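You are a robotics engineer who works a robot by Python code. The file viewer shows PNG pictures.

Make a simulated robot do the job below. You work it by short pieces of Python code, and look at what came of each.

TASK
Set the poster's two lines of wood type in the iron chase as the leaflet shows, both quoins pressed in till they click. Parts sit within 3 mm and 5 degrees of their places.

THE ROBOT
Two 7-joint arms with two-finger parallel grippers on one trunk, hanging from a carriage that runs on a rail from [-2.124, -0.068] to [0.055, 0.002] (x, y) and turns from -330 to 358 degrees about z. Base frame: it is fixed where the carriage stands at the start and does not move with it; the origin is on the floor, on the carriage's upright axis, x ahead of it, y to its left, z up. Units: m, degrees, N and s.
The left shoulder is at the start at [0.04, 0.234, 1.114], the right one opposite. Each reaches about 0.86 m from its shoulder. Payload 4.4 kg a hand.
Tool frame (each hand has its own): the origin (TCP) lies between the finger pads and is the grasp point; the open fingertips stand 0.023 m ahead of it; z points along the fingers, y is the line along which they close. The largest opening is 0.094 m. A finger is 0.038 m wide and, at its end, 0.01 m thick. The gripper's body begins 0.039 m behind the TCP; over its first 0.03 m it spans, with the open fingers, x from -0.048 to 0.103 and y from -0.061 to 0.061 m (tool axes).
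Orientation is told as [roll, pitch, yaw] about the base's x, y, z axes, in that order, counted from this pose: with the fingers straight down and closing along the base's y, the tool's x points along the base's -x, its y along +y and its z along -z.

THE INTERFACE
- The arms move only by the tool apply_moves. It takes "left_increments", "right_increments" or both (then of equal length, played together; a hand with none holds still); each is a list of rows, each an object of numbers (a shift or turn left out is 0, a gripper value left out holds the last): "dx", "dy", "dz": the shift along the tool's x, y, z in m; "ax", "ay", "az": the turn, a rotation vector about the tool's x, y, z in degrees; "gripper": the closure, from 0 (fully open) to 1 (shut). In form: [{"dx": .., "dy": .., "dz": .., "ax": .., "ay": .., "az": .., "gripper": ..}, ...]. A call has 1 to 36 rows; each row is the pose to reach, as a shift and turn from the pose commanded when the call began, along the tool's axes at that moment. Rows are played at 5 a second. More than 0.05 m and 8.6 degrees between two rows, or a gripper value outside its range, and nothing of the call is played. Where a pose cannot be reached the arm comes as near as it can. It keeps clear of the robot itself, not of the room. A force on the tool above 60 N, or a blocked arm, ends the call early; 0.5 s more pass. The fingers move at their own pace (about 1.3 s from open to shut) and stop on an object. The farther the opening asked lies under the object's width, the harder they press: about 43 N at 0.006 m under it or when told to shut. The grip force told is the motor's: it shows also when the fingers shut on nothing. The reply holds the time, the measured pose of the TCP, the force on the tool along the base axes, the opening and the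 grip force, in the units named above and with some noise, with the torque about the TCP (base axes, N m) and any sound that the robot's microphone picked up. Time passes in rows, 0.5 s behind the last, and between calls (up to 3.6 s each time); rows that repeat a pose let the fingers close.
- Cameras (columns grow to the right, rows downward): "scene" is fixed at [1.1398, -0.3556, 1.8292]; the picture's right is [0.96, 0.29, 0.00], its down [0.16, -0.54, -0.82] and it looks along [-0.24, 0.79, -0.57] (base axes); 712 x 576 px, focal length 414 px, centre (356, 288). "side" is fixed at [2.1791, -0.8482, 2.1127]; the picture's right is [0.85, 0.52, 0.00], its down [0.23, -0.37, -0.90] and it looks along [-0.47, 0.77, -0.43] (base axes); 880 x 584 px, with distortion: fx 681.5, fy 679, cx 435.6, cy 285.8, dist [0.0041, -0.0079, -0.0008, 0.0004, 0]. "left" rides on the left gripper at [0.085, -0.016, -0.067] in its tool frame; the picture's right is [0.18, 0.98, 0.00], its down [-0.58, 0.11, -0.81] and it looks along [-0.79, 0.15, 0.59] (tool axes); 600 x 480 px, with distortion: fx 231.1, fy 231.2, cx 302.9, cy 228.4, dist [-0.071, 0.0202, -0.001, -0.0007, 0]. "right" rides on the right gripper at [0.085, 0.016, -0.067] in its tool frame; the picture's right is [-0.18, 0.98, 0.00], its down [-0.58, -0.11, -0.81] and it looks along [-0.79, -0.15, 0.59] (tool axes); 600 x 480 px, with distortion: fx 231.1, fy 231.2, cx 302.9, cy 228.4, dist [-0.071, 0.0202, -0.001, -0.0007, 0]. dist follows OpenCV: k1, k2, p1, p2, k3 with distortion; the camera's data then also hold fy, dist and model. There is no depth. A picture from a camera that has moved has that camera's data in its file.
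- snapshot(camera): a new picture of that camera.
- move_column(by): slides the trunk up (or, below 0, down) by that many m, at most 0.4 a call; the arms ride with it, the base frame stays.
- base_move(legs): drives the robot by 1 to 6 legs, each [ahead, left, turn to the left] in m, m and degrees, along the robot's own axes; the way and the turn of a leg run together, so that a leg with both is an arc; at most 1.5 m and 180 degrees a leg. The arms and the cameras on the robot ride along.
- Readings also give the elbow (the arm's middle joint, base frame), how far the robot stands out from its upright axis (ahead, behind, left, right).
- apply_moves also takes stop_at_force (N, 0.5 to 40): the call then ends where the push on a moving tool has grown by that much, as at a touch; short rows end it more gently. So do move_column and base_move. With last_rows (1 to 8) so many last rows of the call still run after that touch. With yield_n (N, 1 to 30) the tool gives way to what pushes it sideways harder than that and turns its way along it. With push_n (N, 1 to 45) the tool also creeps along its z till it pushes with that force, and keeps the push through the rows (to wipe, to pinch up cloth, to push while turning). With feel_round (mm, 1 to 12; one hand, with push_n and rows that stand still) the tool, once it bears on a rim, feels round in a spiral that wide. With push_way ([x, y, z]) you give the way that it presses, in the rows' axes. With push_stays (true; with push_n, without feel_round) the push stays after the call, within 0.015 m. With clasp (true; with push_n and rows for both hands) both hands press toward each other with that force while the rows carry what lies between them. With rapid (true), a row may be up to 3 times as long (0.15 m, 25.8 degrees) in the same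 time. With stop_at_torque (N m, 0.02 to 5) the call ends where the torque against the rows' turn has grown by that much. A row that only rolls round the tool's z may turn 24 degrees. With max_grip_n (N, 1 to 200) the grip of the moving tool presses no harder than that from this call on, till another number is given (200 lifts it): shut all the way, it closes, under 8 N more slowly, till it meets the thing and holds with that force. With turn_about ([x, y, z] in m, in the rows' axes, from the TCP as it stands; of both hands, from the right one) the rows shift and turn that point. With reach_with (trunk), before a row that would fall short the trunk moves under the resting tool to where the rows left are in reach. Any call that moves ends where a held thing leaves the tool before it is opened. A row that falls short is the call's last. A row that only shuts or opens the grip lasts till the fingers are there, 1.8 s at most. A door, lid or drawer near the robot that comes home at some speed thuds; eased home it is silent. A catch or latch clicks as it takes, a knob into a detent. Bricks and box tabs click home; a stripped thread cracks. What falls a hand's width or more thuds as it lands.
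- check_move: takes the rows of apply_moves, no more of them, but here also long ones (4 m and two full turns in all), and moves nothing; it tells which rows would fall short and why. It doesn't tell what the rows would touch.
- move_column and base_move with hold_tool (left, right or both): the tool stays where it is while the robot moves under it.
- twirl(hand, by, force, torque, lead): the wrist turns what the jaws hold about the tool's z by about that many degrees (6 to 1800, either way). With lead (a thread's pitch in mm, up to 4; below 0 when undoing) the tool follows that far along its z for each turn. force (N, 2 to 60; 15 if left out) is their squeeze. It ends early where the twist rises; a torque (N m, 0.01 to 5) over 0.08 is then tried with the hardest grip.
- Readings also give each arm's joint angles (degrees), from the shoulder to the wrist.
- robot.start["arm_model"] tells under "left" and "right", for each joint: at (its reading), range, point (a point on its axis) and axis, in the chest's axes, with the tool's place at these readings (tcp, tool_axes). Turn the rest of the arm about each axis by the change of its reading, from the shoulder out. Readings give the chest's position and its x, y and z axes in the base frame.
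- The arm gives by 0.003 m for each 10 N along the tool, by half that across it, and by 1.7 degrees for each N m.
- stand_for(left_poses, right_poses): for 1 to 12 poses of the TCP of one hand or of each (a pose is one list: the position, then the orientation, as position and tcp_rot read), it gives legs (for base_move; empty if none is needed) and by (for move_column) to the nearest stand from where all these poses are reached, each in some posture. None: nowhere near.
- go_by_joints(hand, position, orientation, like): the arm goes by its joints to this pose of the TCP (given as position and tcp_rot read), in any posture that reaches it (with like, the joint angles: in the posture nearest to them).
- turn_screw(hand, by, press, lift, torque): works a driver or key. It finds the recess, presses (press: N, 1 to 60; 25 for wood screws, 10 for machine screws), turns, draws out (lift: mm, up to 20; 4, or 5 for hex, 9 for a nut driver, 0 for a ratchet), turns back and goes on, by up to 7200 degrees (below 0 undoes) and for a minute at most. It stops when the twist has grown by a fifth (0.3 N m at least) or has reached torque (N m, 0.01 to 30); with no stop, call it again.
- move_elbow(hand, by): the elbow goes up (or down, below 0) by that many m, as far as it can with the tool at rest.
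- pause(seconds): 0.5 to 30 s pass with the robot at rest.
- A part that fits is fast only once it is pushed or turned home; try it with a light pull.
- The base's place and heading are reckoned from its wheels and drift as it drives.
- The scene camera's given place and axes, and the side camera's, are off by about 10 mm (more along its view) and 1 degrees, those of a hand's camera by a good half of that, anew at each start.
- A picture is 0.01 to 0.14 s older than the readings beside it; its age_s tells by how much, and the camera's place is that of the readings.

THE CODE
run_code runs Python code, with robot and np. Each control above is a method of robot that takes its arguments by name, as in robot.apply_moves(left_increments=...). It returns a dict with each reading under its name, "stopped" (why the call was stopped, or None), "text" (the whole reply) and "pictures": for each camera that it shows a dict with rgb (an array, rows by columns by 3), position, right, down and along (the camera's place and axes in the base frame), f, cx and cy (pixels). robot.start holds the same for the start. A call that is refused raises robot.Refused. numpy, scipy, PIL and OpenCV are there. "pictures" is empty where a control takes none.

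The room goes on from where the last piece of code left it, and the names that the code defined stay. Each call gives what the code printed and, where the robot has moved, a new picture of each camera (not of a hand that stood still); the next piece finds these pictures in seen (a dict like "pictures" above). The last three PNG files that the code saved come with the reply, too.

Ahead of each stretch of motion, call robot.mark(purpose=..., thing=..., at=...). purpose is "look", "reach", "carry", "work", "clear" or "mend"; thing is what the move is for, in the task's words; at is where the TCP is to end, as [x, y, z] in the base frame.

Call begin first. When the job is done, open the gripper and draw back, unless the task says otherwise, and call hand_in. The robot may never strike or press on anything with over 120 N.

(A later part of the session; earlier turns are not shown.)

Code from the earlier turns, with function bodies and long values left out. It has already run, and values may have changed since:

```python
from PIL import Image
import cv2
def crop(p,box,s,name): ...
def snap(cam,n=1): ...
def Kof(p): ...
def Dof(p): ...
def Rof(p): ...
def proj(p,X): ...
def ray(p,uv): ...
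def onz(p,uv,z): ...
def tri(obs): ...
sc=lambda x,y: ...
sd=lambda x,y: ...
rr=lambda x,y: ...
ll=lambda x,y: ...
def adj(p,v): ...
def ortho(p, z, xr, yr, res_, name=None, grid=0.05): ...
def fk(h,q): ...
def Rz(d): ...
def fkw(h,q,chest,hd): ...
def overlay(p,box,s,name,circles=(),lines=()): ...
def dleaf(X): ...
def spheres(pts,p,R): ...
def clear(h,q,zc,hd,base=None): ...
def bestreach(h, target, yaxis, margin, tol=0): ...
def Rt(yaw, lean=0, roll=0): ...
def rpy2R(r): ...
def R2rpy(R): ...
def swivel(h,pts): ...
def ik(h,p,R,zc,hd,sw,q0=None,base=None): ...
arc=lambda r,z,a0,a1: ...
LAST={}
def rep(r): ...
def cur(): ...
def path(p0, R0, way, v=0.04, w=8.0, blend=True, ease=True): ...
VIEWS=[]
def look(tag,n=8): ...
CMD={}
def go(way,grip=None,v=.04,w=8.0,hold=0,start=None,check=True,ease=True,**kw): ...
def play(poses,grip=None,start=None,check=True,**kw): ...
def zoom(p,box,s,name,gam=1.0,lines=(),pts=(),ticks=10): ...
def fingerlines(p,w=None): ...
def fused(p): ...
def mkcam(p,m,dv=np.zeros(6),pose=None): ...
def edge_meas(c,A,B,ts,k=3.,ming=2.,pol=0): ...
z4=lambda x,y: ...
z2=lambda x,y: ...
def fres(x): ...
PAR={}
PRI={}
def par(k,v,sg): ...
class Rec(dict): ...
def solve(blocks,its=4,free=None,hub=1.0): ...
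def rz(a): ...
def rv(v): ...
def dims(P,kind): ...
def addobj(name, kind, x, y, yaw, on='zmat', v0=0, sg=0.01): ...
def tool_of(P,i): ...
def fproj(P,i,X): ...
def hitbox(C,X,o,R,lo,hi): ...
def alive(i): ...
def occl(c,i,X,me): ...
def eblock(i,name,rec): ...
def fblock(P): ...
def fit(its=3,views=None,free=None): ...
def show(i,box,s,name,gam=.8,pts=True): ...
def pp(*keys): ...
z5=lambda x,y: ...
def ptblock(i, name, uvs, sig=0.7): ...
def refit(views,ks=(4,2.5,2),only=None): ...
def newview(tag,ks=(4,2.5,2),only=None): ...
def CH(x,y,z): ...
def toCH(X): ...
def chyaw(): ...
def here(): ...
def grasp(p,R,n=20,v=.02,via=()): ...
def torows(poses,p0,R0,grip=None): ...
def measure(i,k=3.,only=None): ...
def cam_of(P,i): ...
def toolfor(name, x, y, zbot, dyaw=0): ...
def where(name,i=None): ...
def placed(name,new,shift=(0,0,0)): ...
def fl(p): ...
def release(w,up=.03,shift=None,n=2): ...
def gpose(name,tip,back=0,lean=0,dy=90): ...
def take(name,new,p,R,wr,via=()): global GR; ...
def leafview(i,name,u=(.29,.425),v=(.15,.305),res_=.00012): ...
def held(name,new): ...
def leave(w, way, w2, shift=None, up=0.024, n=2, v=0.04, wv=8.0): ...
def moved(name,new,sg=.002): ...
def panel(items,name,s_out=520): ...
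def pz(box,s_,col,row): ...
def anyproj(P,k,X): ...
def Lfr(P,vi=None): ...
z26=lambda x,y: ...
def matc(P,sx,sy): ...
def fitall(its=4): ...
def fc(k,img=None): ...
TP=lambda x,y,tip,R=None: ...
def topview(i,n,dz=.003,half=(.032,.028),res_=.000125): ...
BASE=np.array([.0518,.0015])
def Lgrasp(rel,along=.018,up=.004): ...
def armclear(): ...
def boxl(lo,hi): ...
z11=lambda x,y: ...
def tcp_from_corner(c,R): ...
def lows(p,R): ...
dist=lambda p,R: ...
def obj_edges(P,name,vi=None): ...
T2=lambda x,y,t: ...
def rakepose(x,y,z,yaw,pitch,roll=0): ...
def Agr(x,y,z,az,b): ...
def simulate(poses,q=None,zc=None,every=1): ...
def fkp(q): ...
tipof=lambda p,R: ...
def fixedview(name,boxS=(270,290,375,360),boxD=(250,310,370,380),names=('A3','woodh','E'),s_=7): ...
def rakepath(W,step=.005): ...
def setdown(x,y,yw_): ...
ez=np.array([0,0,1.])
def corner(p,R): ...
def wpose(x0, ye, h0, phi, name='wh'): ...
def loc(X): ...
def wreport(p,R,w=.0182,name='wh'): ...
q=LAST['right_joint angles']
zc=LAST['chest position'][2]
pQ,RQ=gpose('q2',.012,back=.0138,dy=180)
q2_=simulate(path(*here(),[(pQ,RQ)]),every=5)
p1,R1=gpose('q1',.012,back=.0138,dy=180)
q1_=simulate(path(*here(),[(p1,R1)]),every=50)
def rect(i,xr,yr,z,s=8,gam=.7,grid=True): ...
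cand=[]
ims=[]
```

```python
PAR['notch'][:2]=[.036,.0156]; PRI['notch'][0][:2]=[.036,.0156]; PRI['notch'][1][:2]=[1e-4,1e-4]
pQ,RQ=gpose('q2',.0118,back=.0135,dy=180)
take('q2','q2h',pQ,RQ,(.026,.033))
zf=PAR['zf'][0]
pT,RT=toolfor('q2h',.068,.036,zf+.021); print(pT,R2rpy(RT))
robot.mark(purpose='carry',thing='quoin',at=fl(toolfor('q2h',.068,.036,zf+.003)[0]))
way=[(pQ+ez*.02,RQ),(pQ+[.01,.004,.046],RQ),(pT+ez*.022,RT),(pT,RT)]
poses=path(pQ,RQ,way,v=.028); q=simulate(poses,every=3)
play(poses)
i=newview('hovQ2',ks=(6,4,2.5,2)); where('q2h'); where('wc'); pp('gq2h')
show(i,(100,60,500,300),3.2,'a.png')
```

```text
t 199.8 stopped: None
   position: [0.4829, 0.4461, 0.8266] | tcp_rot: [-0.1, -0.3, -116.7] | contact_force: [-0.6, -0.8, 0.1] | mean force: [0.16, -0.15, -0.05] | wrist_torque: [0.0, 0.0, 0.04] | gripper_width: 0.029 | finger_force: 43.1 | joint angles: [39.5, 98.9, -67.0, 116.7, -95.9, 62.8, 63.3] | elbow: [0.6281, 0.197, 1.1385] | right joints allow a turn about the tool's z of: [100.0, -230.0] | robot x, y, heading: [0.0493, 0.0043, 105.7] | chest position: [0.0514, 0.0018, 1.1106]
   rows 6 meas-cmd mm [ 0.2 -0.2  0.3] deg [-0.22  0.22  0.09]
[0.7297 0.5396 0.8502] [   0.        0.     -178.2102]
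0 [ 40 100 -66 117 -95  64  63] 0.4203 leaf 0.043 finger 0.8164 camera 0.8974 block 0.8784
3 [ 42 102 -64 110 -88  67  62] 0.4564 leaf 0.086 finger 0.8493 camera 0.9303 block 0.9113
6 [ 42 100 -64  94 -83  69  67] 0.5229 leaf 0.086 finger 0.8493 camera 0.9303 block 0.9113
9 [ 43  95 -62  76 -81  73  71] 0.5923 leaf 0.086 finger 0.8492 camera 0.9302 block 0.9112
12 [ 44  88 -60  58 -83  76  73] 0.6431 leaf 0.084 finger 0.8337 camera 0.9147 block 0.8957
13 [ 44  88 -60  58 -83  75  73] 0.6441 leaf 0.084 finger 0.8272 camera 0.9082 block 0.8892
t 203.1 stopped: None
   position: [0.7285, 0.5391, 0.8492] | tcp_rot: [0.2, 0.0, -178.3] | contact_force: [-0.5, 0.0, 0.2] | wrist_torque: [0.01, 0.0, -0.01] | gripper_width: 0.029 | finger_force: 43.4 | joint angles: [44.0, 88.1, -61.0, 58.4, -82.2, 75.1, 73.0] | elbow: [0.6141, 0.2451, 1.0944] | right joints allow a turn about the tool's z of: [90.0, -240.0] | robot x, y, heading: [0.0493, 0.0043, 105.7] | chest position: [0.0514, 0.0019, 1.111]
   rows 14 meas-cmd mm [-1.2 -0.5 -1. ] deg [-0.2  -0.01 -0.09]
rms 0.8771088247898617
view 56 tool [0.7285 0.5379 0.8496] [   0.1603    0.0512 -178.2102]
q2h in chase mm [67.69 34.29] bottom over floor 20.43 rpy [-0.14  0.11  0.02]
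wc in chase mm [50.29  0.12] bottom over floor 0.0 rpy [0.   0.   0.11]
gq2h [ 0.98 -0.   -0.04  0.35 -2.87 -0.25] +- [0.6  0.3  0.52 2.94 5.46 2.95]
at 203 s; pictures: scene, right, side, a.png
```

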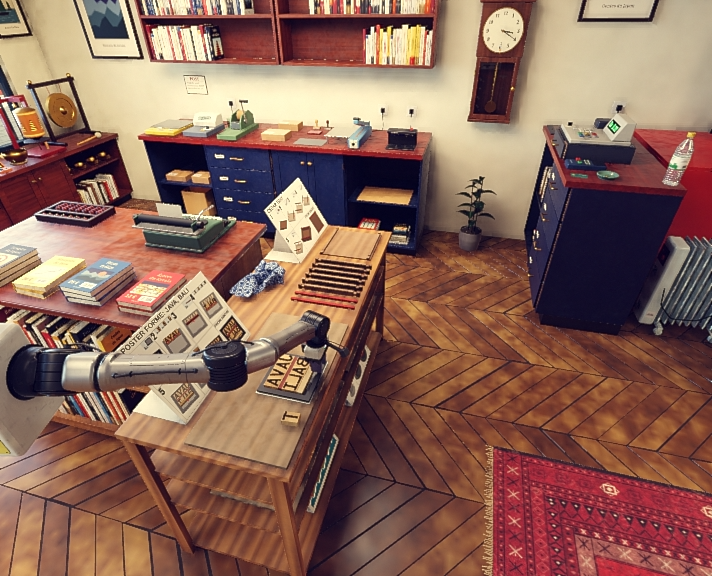

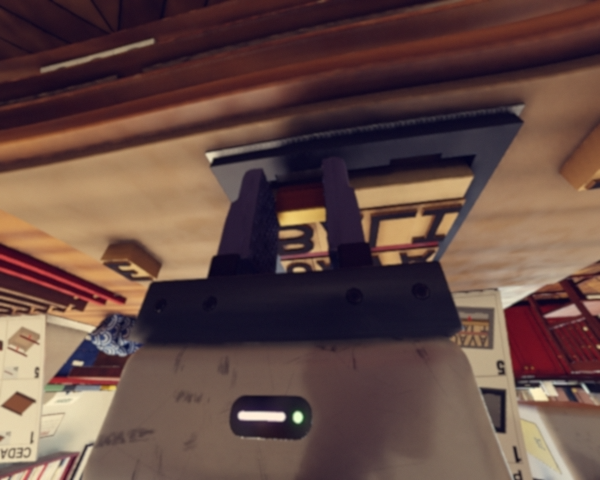

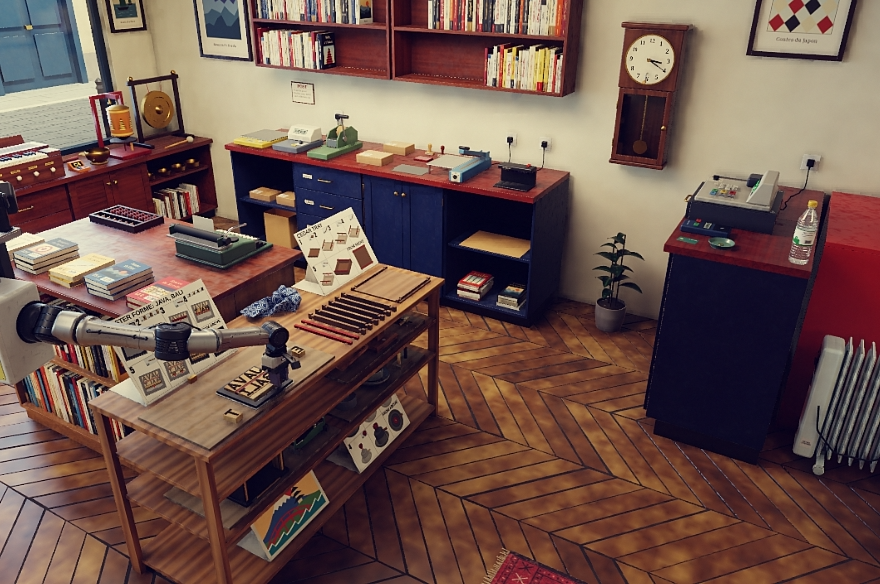

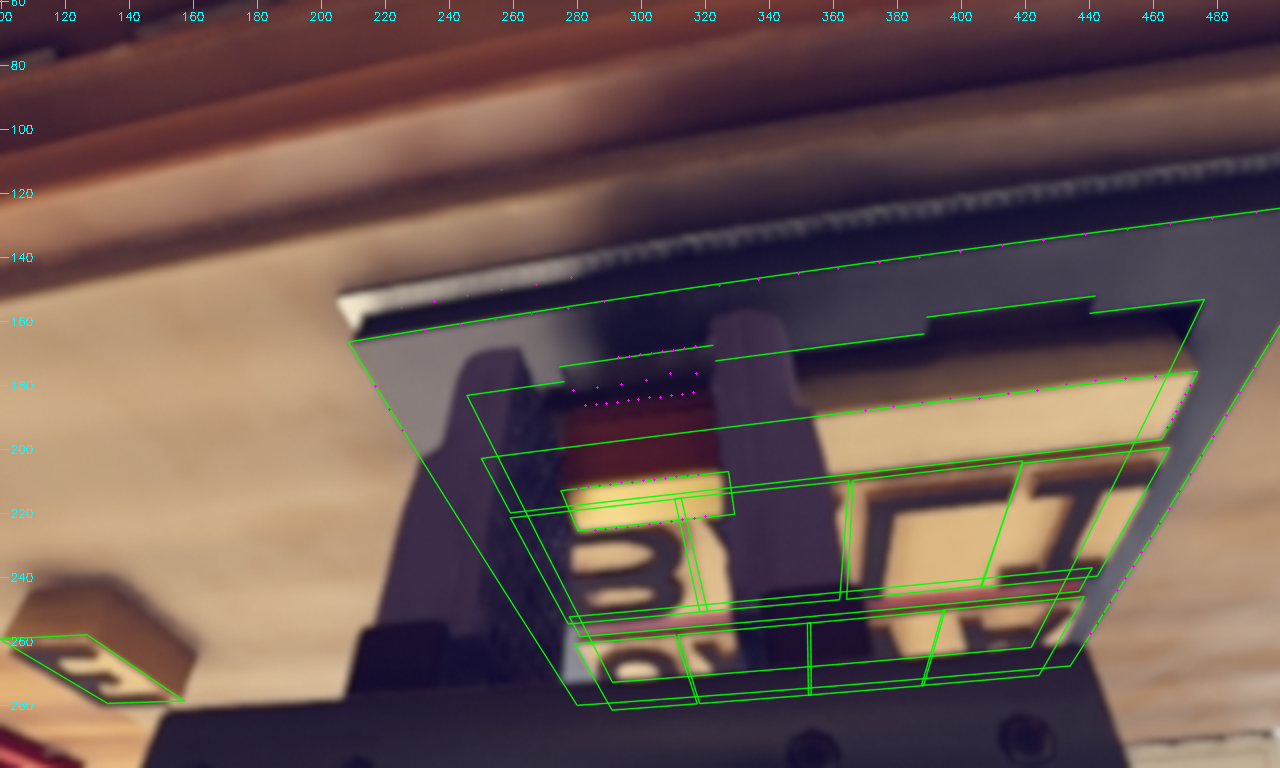

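```python
zf=PAR['zf'][0]
r=go([toolfor('q2h',.0677,.0361,zf+.011)],v=.004,start=here(),stop_at_force=4)
i=newview('Q2b',ks=(4,2.5,2)); where('q2h'); where('wc'); pp('gq2h')
show(i,(180,100,540,300),3.6,'a.png',gam=.6)
```

```text
t 204.0 stopped: None
   position: [0.7275, 0.5404, 0.8414] | tcp_rot: [0.1, -0.1, -178.2] | contact_force: [-0.2, 0.5, -0.3] | wrist_torque: [0.0, -0.03, 0.04] | gripper_width: 0.029 | finger_force: 43.0 | joint angles: [43.8, 87.1, -61.1, 57.3, -82.3, 74.5, 72.6] | elbow: [0.6146, 0.2481, 1.0898] | right joints allow a turn about the tool's z of: [90.0, -240.0] | robot x, y, heading: [0.0493, 0.0043, 105.7] | chest position: [0.0512, 0.0018, 1.111]
   rows 4 meas-cmd mm [-0.9  0.8  1.2] deg [-0.09  0.26  0.03]
rms 0.8751795373496075
view 57 tool [0.7278 0.5406 0.8411] [   0.2467    0.0212 -178.1311]
q2h in chase mm [67.29 37.07] bottom over floor 12.11 rpy [-0.21  0.27  0.12]
wc in chase mm [50.41  0.2 ] bottom over floor 0.0 rpy [0.   0.   0.29]
gq2h [ 1.19 -0.   -0.18  0.64 -5.1  -0.47] +- [0.58 0.3  0.5  2.88 5.2  2.92]
at 204 s; pictures: scene, right, side, a.png
```

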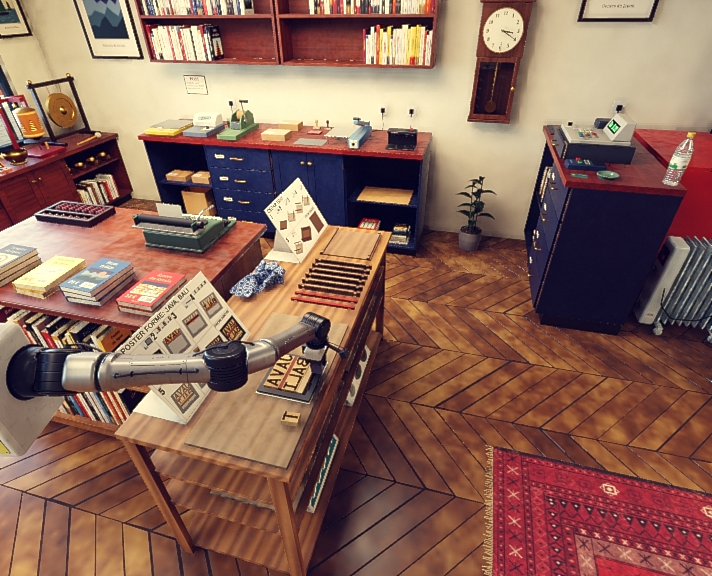

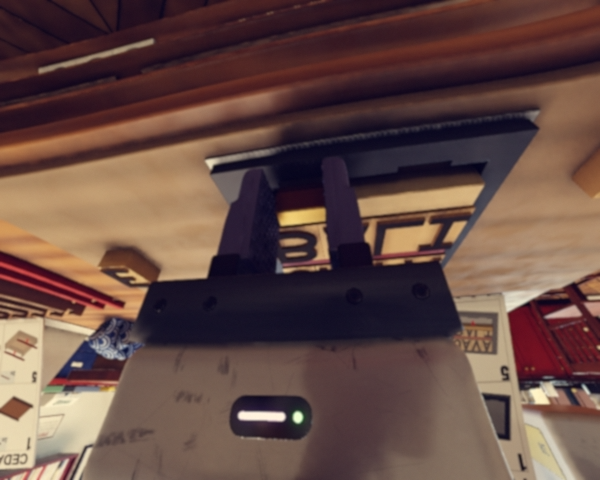

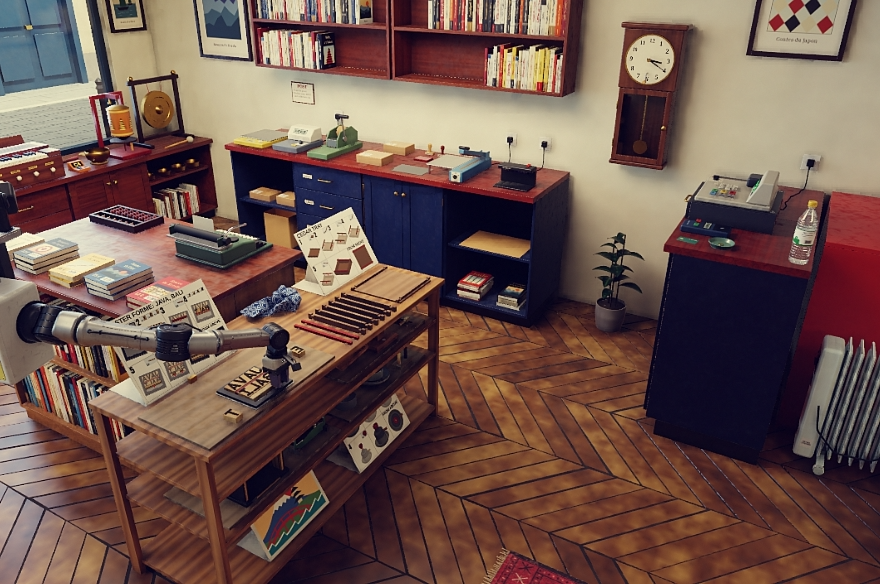

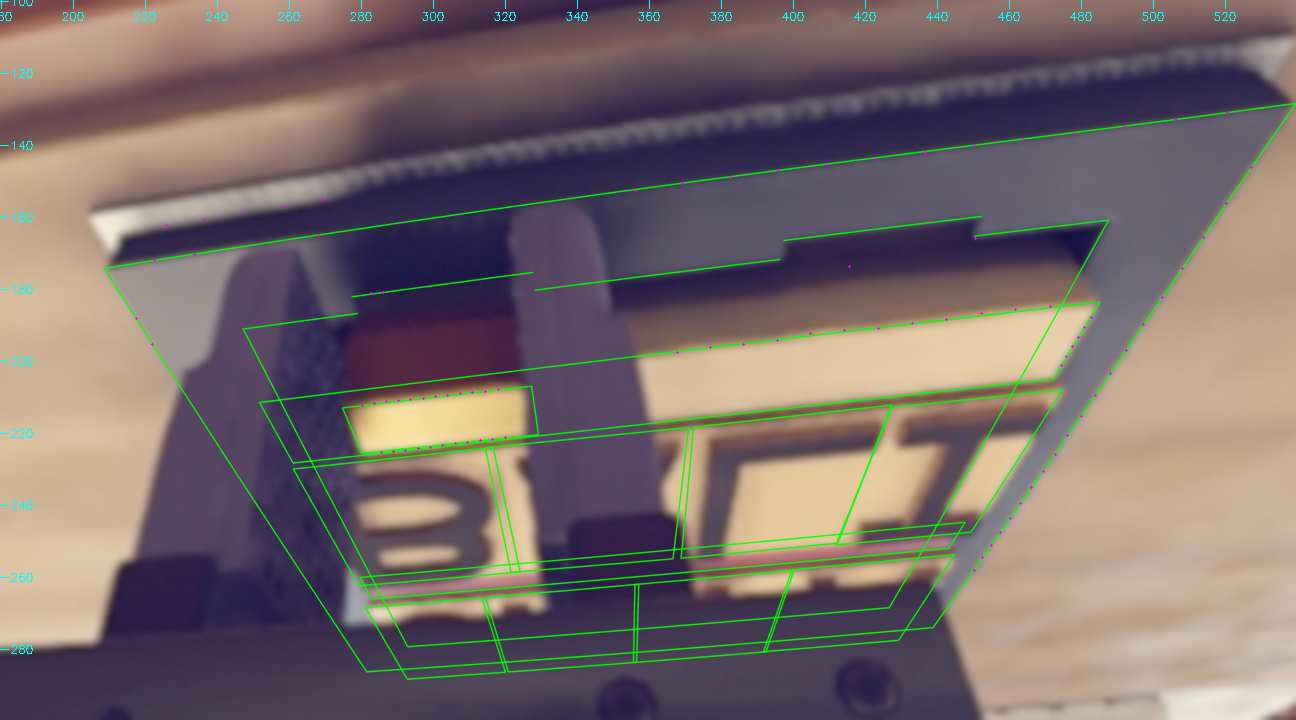

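```python
ims=[]
for i in (56,57):
    im=rect(i,(62,96),(-96,100),PAR['zc'][0],s=8,gam=.5)
    for y in (-90.7,-72.8,-51.6,-20.4,20.4,51.6,72.8,90.7):
        u=int(round((y+96)*8)); cv2.line(im,(u,30),(u,55),(0,255,0),1); cv2.line(im,(u,112),(u,130),(0,255,0),1)
    for x in (70.7,74.7,88.5):
        v=int(round((x-62)*8))
        for u in range(0,1560,160): cv2.line(im,(u,v),(u+20,v),(0,255,0),1)
    ims.append(im)
Image.fromarray(np.vstack(ims)).save('a.png')
c=dict(cam_of(PAR,57)); c['rgb']=snap('right',24)['rgb']
zoom(c,(240,150,360,240),11,'b.png',.45,ticks=10)
L=list(obj_edges(PAR,'q2h',57))+list(obj_edges(PAR,'chase')[:12])
zoom(c,(240,150,360,240),11,'c.png',.45,L,ticks=10)
```

```text
at 204 s; pictures: a.png, b.png, c.png
```

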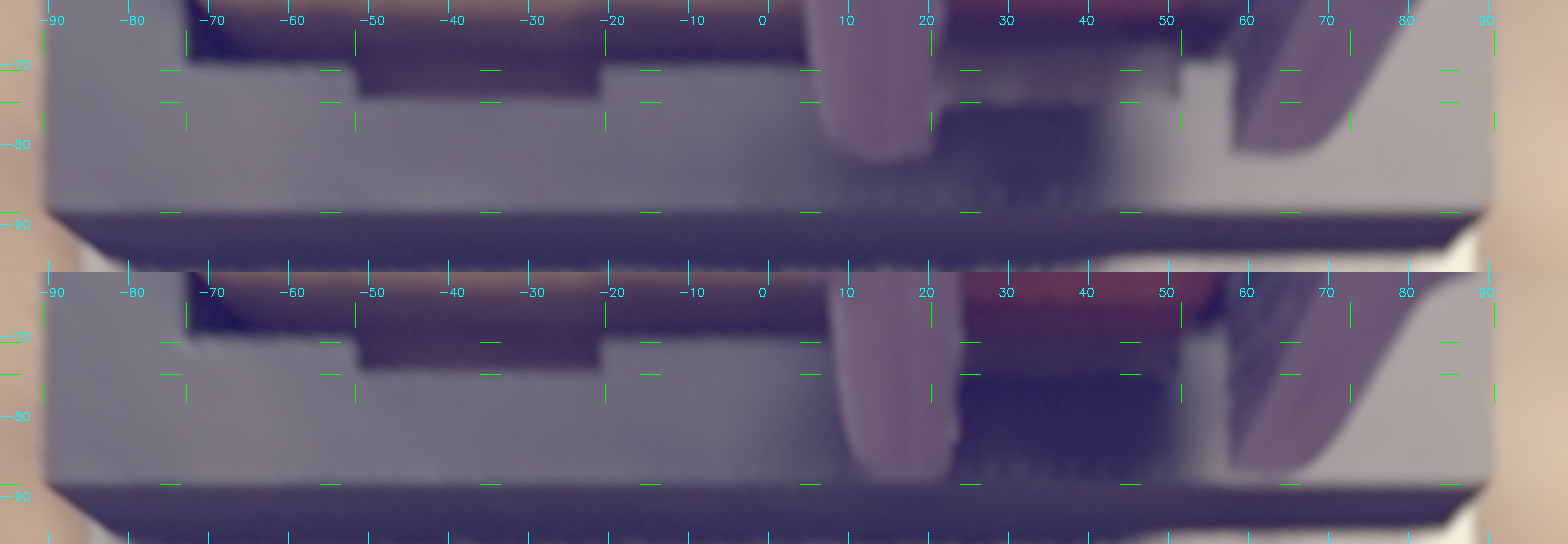

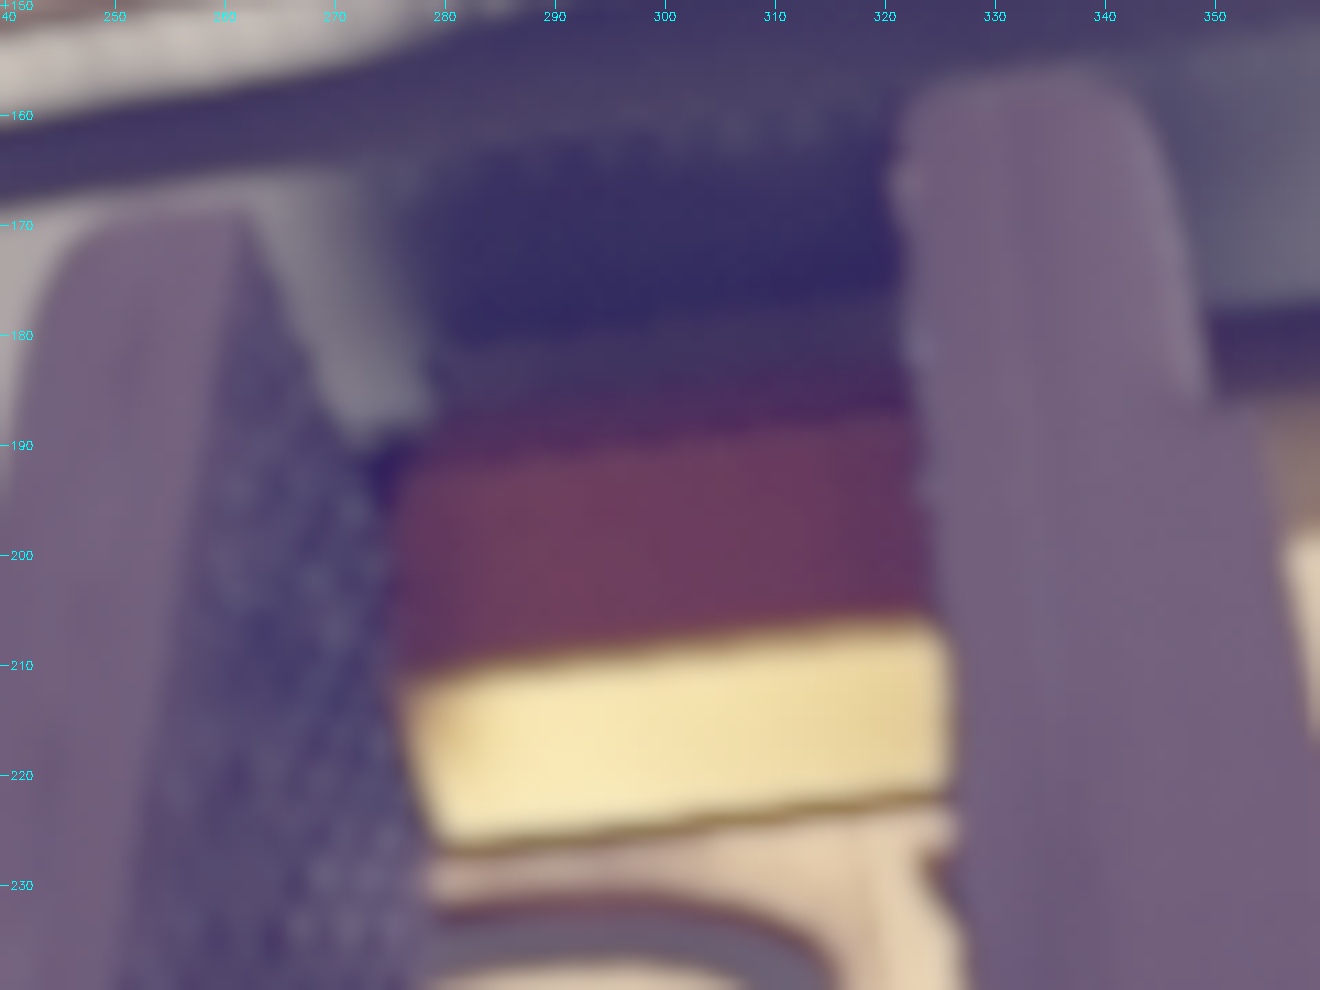

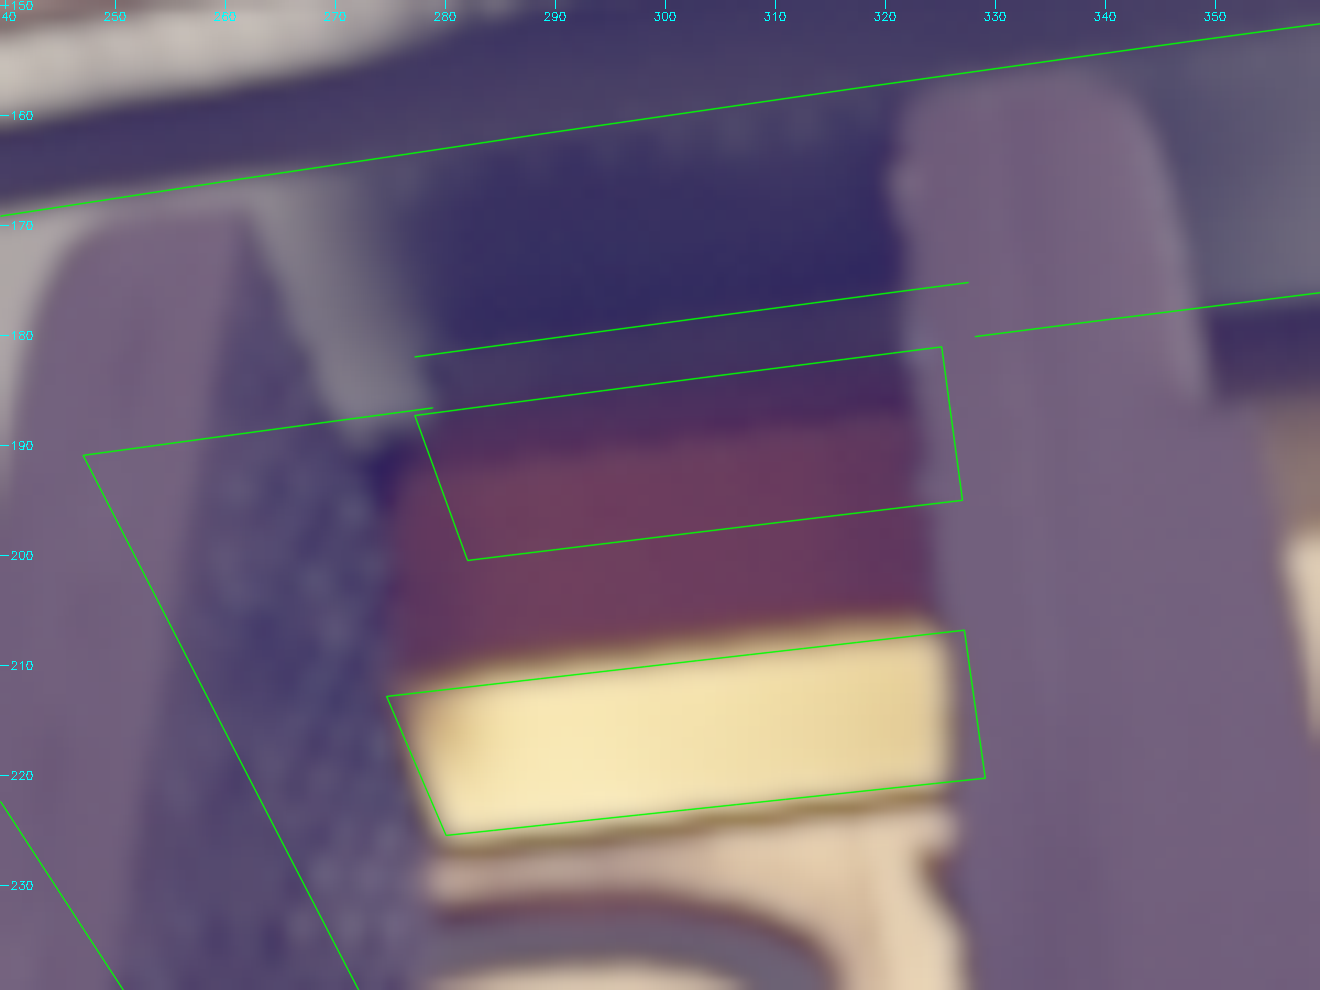

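```python
zf=PAR['zf'][0]
way=[toolfor('q2h',.0676,.0361,zf+.0108),toolfor('q2h',.0676,.0361,zf+.001)]
r=go(way,v=.002,start=here(),stop_at_force=4)
i=newview('Q2c',ks=(4,2.5,2)); where('q2h'); where('wc'); pp('gq2h')
show(i,(180,100,540,300),3.6,'a.png',gam=.6)
```

```text
t 205.9 stopped: None
   position: [0.729, 0.5402, 0.8311] | tcp_rot: [0.2, 0.4, -178.6] | contact_force: [-0.5, 0.1, 2.6] | wrist_torque: [0.01, 0.08, 0.01] | gripper_width: 0.029 | finger_force: 42.7 | joint angles: [42.8, 86.6, -61.7, 56.9, -82.0, 72.9, 73.0] | elbow: [0.6109, 0.2509, 1.0822] | right joints allow a turn about the tool's z of: [100.0, -240.0] | robot x, y, heading: [0.0493, 0.0043, 105.7] | chest position: [0.0514, 0.0017, 1.111]
   rows 8 meas-cmd mm [0.9 0.6 1. ] deg [-0.16 -0.11 -0.35]
rms 0.8732158780954868
view 58 tool [0.7288 0.5397 0.8307] [   0.1124    0.443  -178.6209]
q2h in chase mm [68.4  36.22] bottom over floor 1.48 rpy [-0.07 -0.15 -0.38]
wc in chase mm [50.45  0.23] bottom over floor 0.0 rpy [0.   0.   0.37]
gq2h [ 1.14 -0.   -0.09  0.81 -5.05 -0.61] +- [0.57 0.3  0.49 2.83 5.04 2.88]
at 206 s; pictures: scene, right, side, a.png
```

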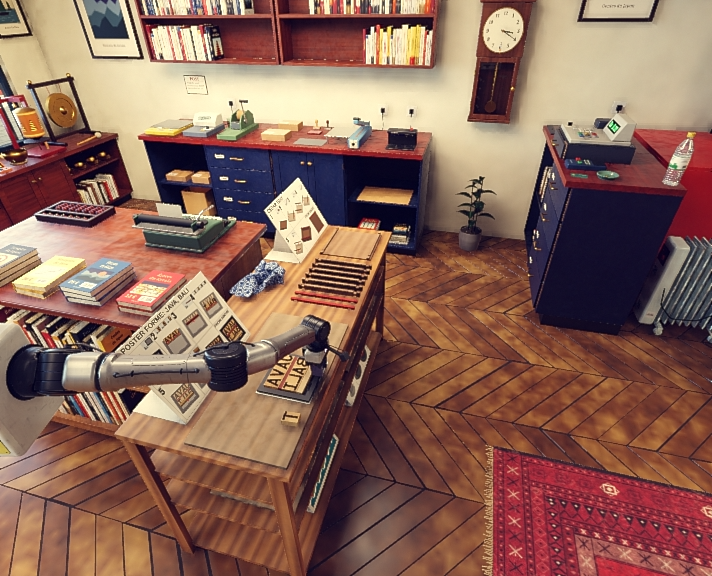

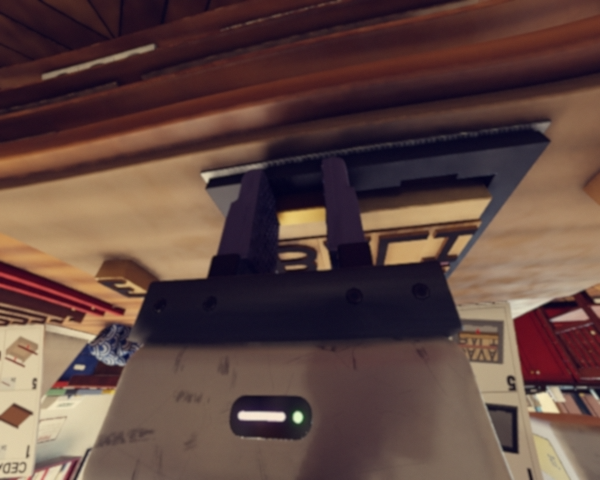

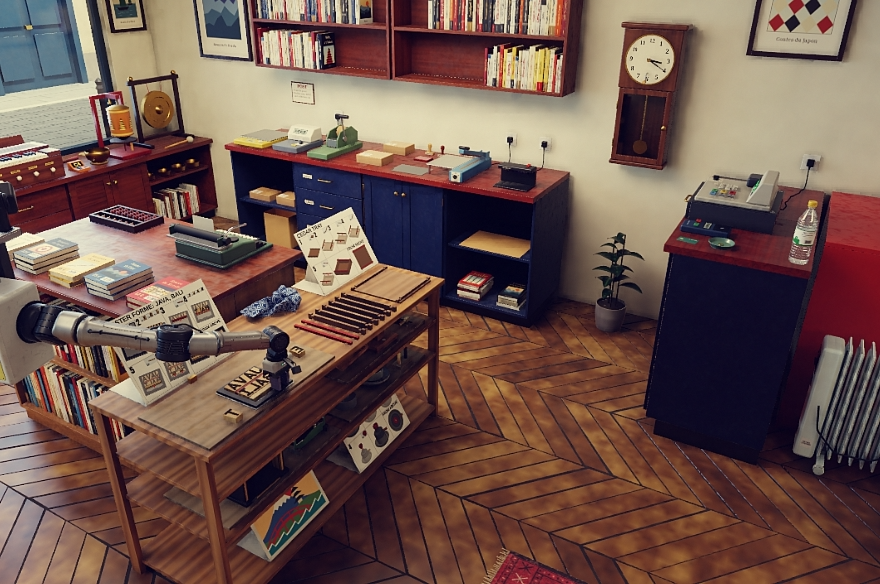

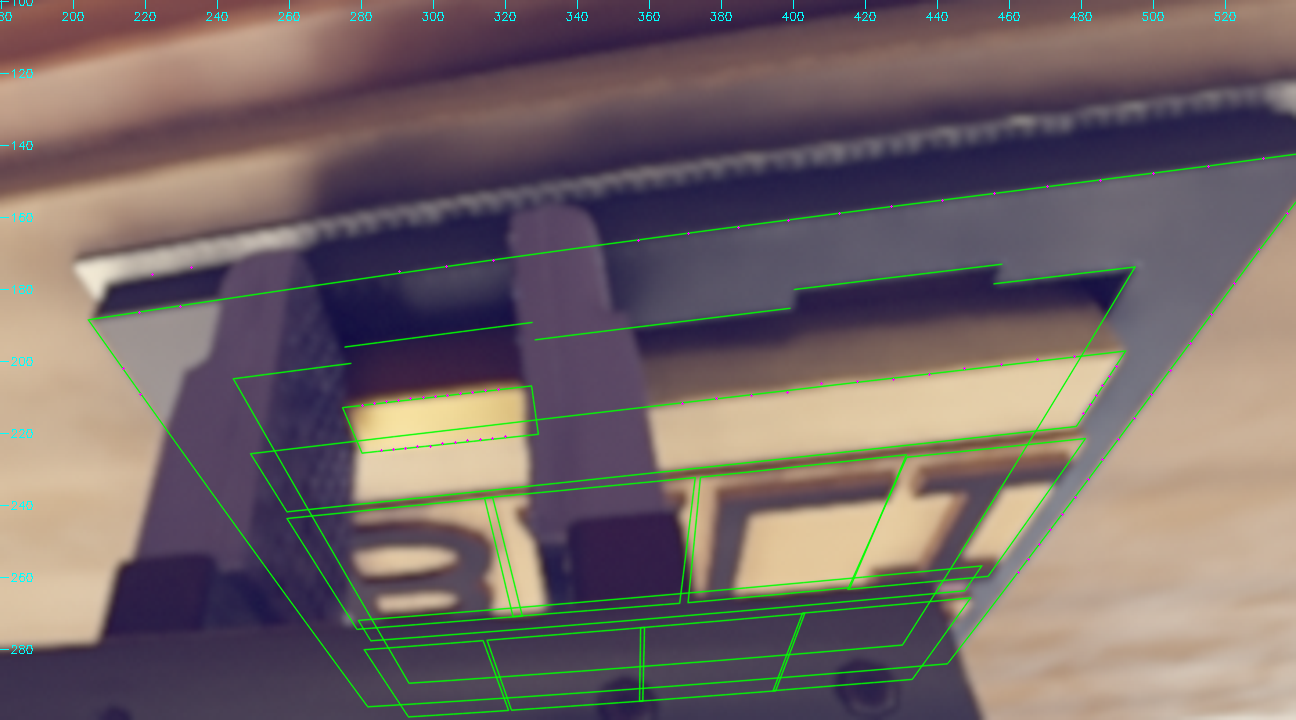

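```python
p,R=CMD['pose']; PQ2=(p,R)
robot.mark(purpose='work',thing='quoin',at=fl(p-ez*.002))
r=play([(p-ez*.0015*k,R) for k in range(1,7)],stop_at_force=24); print(r['text']); print(r.keys())
i=newview('Q2d',ks=(4,2.5,2),only=['chase','wc']); where('q2h'); where('wc')
show(i,(180,100,540,300),3.6,'a.png',gam=.6)
```

```text
t 207.3 stopped: None
   position: [0.7286, 0.5393, 0.8293] | tcp_rot: [0.1, -0.2, -178.7] | contact_force: [-7.6, -6.7, 22.4] | wrist_torque: [-0.12, 0.33, 0.05] | gripper_width: 0.029 | finger_force: 42.6 | joint angles: [42.4, 86.6, -61.7, 56.6, -81.2, 72.7, 72.5] | elbow: [0.6109, 0.2509, 1.0822] | right joints allow a turn about the tool's z of: [100.0, -240.0] | robot x, y, heading: [0.0493, 0.0043, 105.7] | chest position: [0.0525, 0.0019, 1.1102] | heard: snap
   rows 6 meas-cmd mm [ 0.5 -0.3  8.2] deg [-0.08  0.49 -0.45]
t: 207.3
left_position: [-0.4435, 0.2, 1.046]
left_tcp_rot: [-0.1, 0.0, 105.7]
left_contact_force: [-0.2, 0.1, -0.5]
left_wrist_torque: [-0.01, 0.01, -0.02]
left_gripper_width: 0.0941
left_finger_force: 0.0
left_joint angles: [24.1, 87.0, -3.4, 130.0, 101.6, -107.6, 42.5]
left_elbow: [-0.5554, -0.0886, 1.1031]
right_position: [0.7286, 0.5393, 0.8293]
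right_tcp_rot: [0.1, -0.2, -178.7]
right_contact_force: [-7.6, -6.7, 22.4]
right_wrist_torque: [-0.12, 0.33, 0.05]
right_gripper_width: 0.029
right_finger_force: 42.6
right_joint angles: [42.4, 86.6, -61.7, 56.6, -81.2, 72.7, 72.5]
right_elbow: [0.6109, 0.2509, 1.0822]
right joints allow a turn about the tool's z of: [100.0, -240.0]
trunk travel left (down, up): [-0.246, 0.524]
robot x, y, heading: [0.0493, 0.0043, 105.7]
stands out: [0.386, 0.094, 0.681, 0.908]
chest position: [0.0525, 0.0019, 1.1102]
chest axes: [[-0.2724, 0.9622, 0.0002], [-0.9622, -0.2724, -0.0001], [0.0, -0.0002, 1.0]]
heard: snap
dict_keys(['stopped', 'text', 't', 'left_position', 'left_tcp_rot', 'left_contact_force', 'left_wrist_torque', 'left_gripper_width', 'left_finger_force', 'left_joint angles', 'left_elbow', 'right_position', 'right_tcp_rot', 'right_contact_force', 'right_wrist_torque', 'right_gripper_width', 'right_finger_force', 'right_joint angles', 'right_elbow', "right joints allow a turn about the tool's z of", 'trunk travel left (down, up)', 'robot x, y, heading', 'stands out', 'chest position', 'chest axes', 'heard', 'pictures'])
rms 0.8714124606808114
view 59 tool [0.7291 0.5392 0.8295] [   0.0647   -0.1046 -178.6729]
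q2h in chase mm [68.51 35.77] bottom over floor 0.37 rpy [-0.02  0.39 -0.43]
wc in chase mm [50.46  0.27] bottom over floor 0.0 rpy [0.  0.  0.4]
at 207 s; pictures: scene, side, a.png
```

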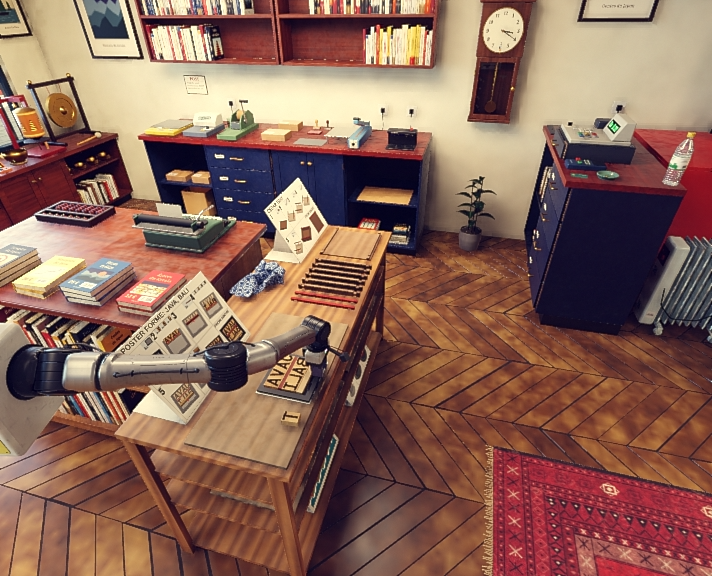

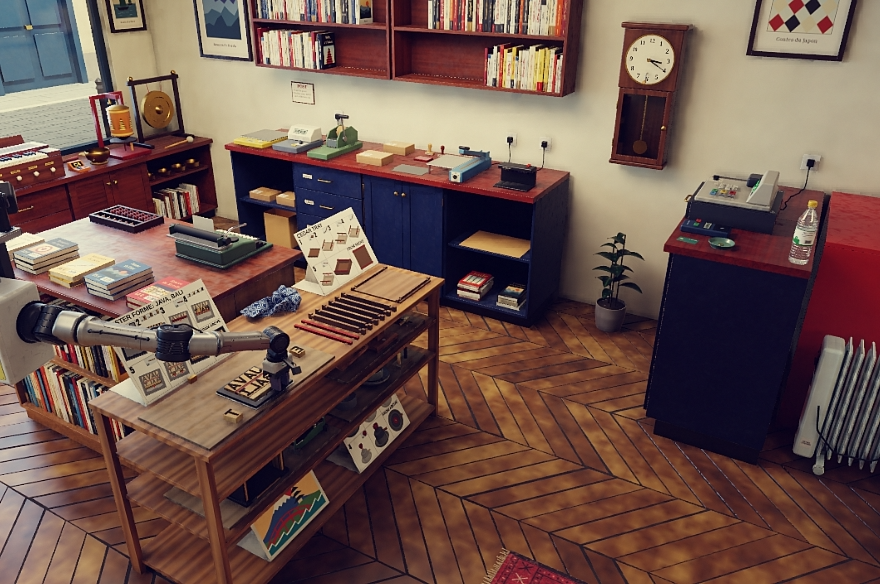

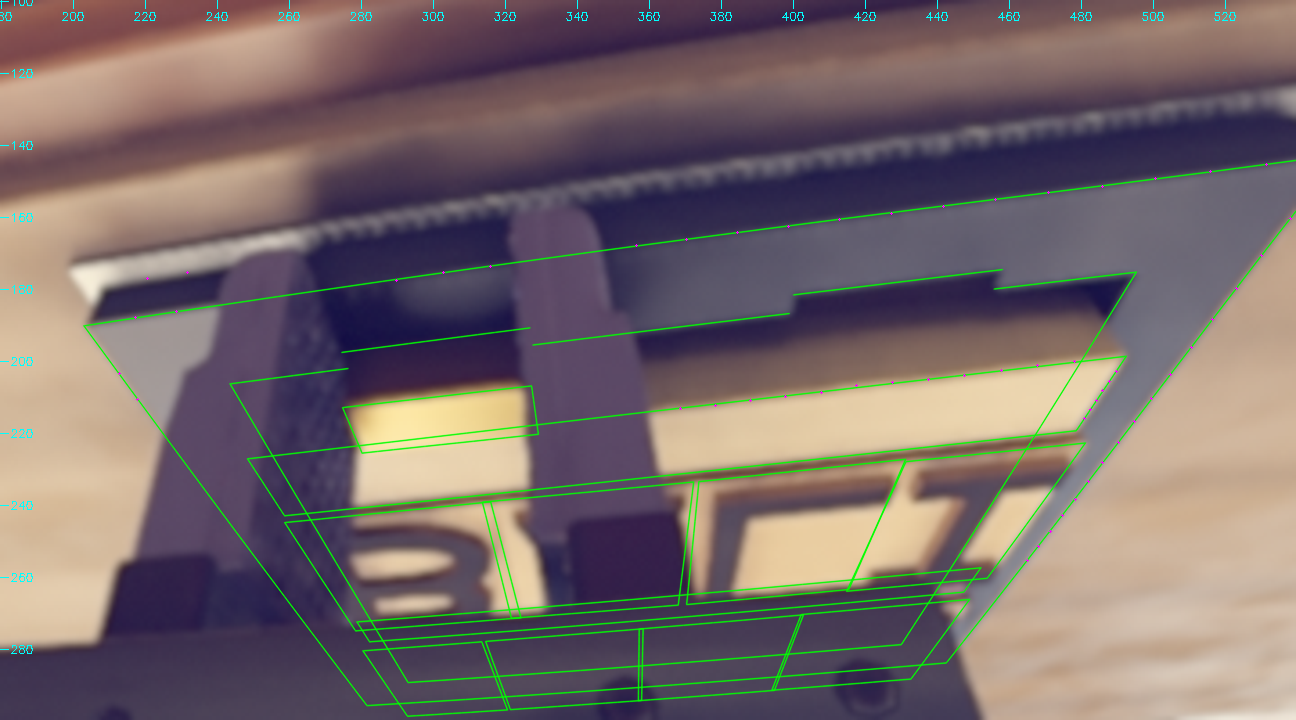

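```python
p,R=PQ2
r=play([(p-ez*.004,R),(p+ez*.0003,R),(p+ez*.0003,R),(p+ez*.0003,R)])
i=newview('Q2e',ks=(4,2.5,2),only=['chase','wc']); where('q2h')
```

```text
t 208.2 stopped: None
   position: [0.7285, 0.5393, 0.8294] | tcp_rot: [0.0, 0.2, -178.8] | contact_force: [0.7, -0.8, -0.4] | mean force: [0.93, 0.06, 0.04] | wrist_torque: [-0.01, 0.23, -0.01] | gripper_width: 0.029 | finger_force: 44.0 | joint angles: [42.4, 86.6, -61.6, 56.8, -81.5, 72.7, 72.8] | elbow: [0.6109, 0.2509, 1.0822] | right joints allow a turn about the tool's z of: [100.0, -240.0] | robot x, y, heading: [0.0494, 0.0043, 105.7] | chest position: [0.0527, 0.0017, 1.1098]
   rows 4 meas-cmd mm [ 0.4 -0.3 -1. ] deg [ 0.03  0.09 -0.55]
rms 0.86964070428364
view 60 tool [0.729  0.5392 0.8295] [   0.0542    0.1534 -178.6699]
q2h in chase mm [68.46 35.74] bottom over floor 0.38 rpy [-0.01  0.14 -0.42]
at 208 s; pictures: scene, side
```

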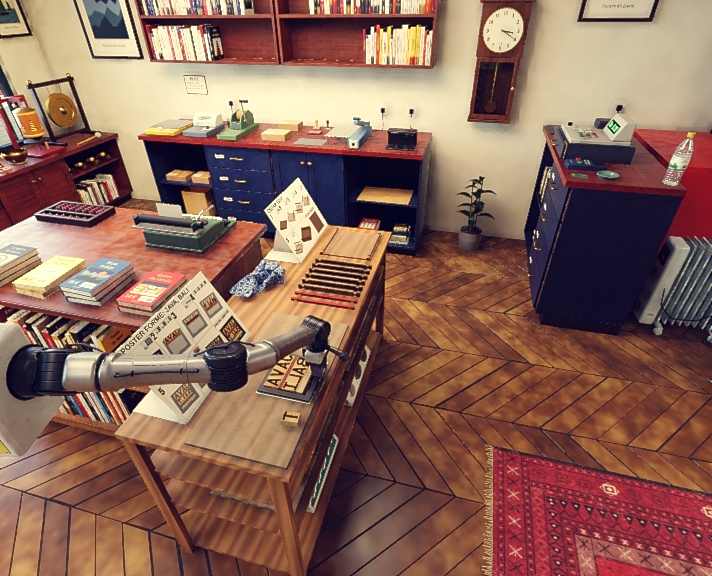

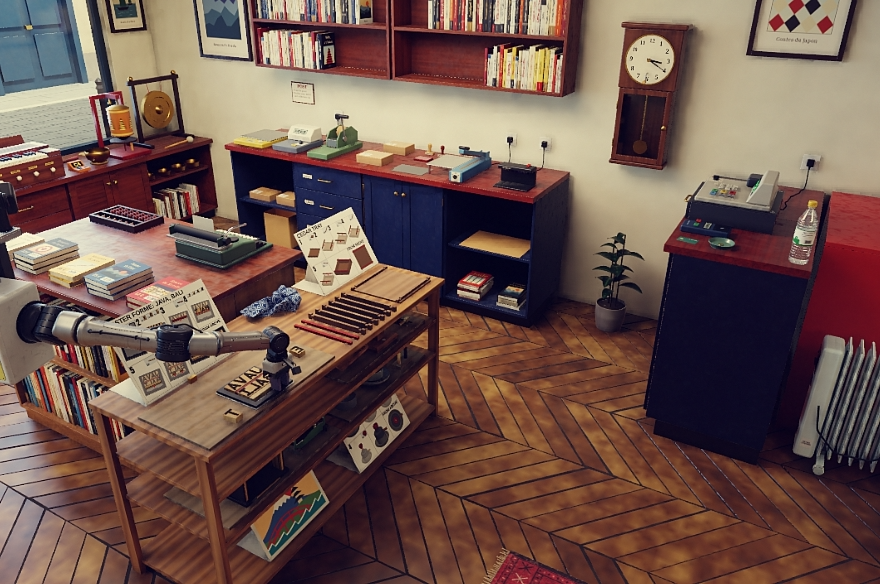

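```python
p,R=CMD['pose']
r=play([(p+ez*.0011,R)]*3)
i=newview('Q2f',ks=(4,2.5,2),only=['chase','wc']); where('q2h')
```

```text
t 208.9 stopped: None
   position: [0.7285, 0.5393, 0.8294] | tcp_rot: [0.0, 0.2, -178.6] | contact_force: [1.4, 1.5, -3.2] | mean force: [1.73, 0.85, -3.56] | wrist_torque: [0.06, 0.15, -0.02] | gripper_width: 0.029 | finger_force: 42.6 | joint angles: [42.4, 86.7, -61.6, 56.8, -81.6, 72.7, 72.8] | elbow: [0.6109, 0.2509, 1.0822] | right joints allow a turn about the tool's z of: [100.0, -240.0] | robot x, y, heading: [0.0493, 0.0043, 105.7] | chest position: [0.0526, 0.0016, 1.1099]
   rows 3 meas-cmd mm [ 0.4 -0.3 -2.1] deg [ 0.03  0.09 -0.35]
rms 0.8679561295709257
view 61 tool [0.7289 0.5392 0.8295] [   0.0709    0.2271 -178.6098]
q2h in chase mm [68.37 35.78] bottom over floor 0.34 rpy [-0.02  0.06 -0.36]
at 209 s; pictures: scene, side
```

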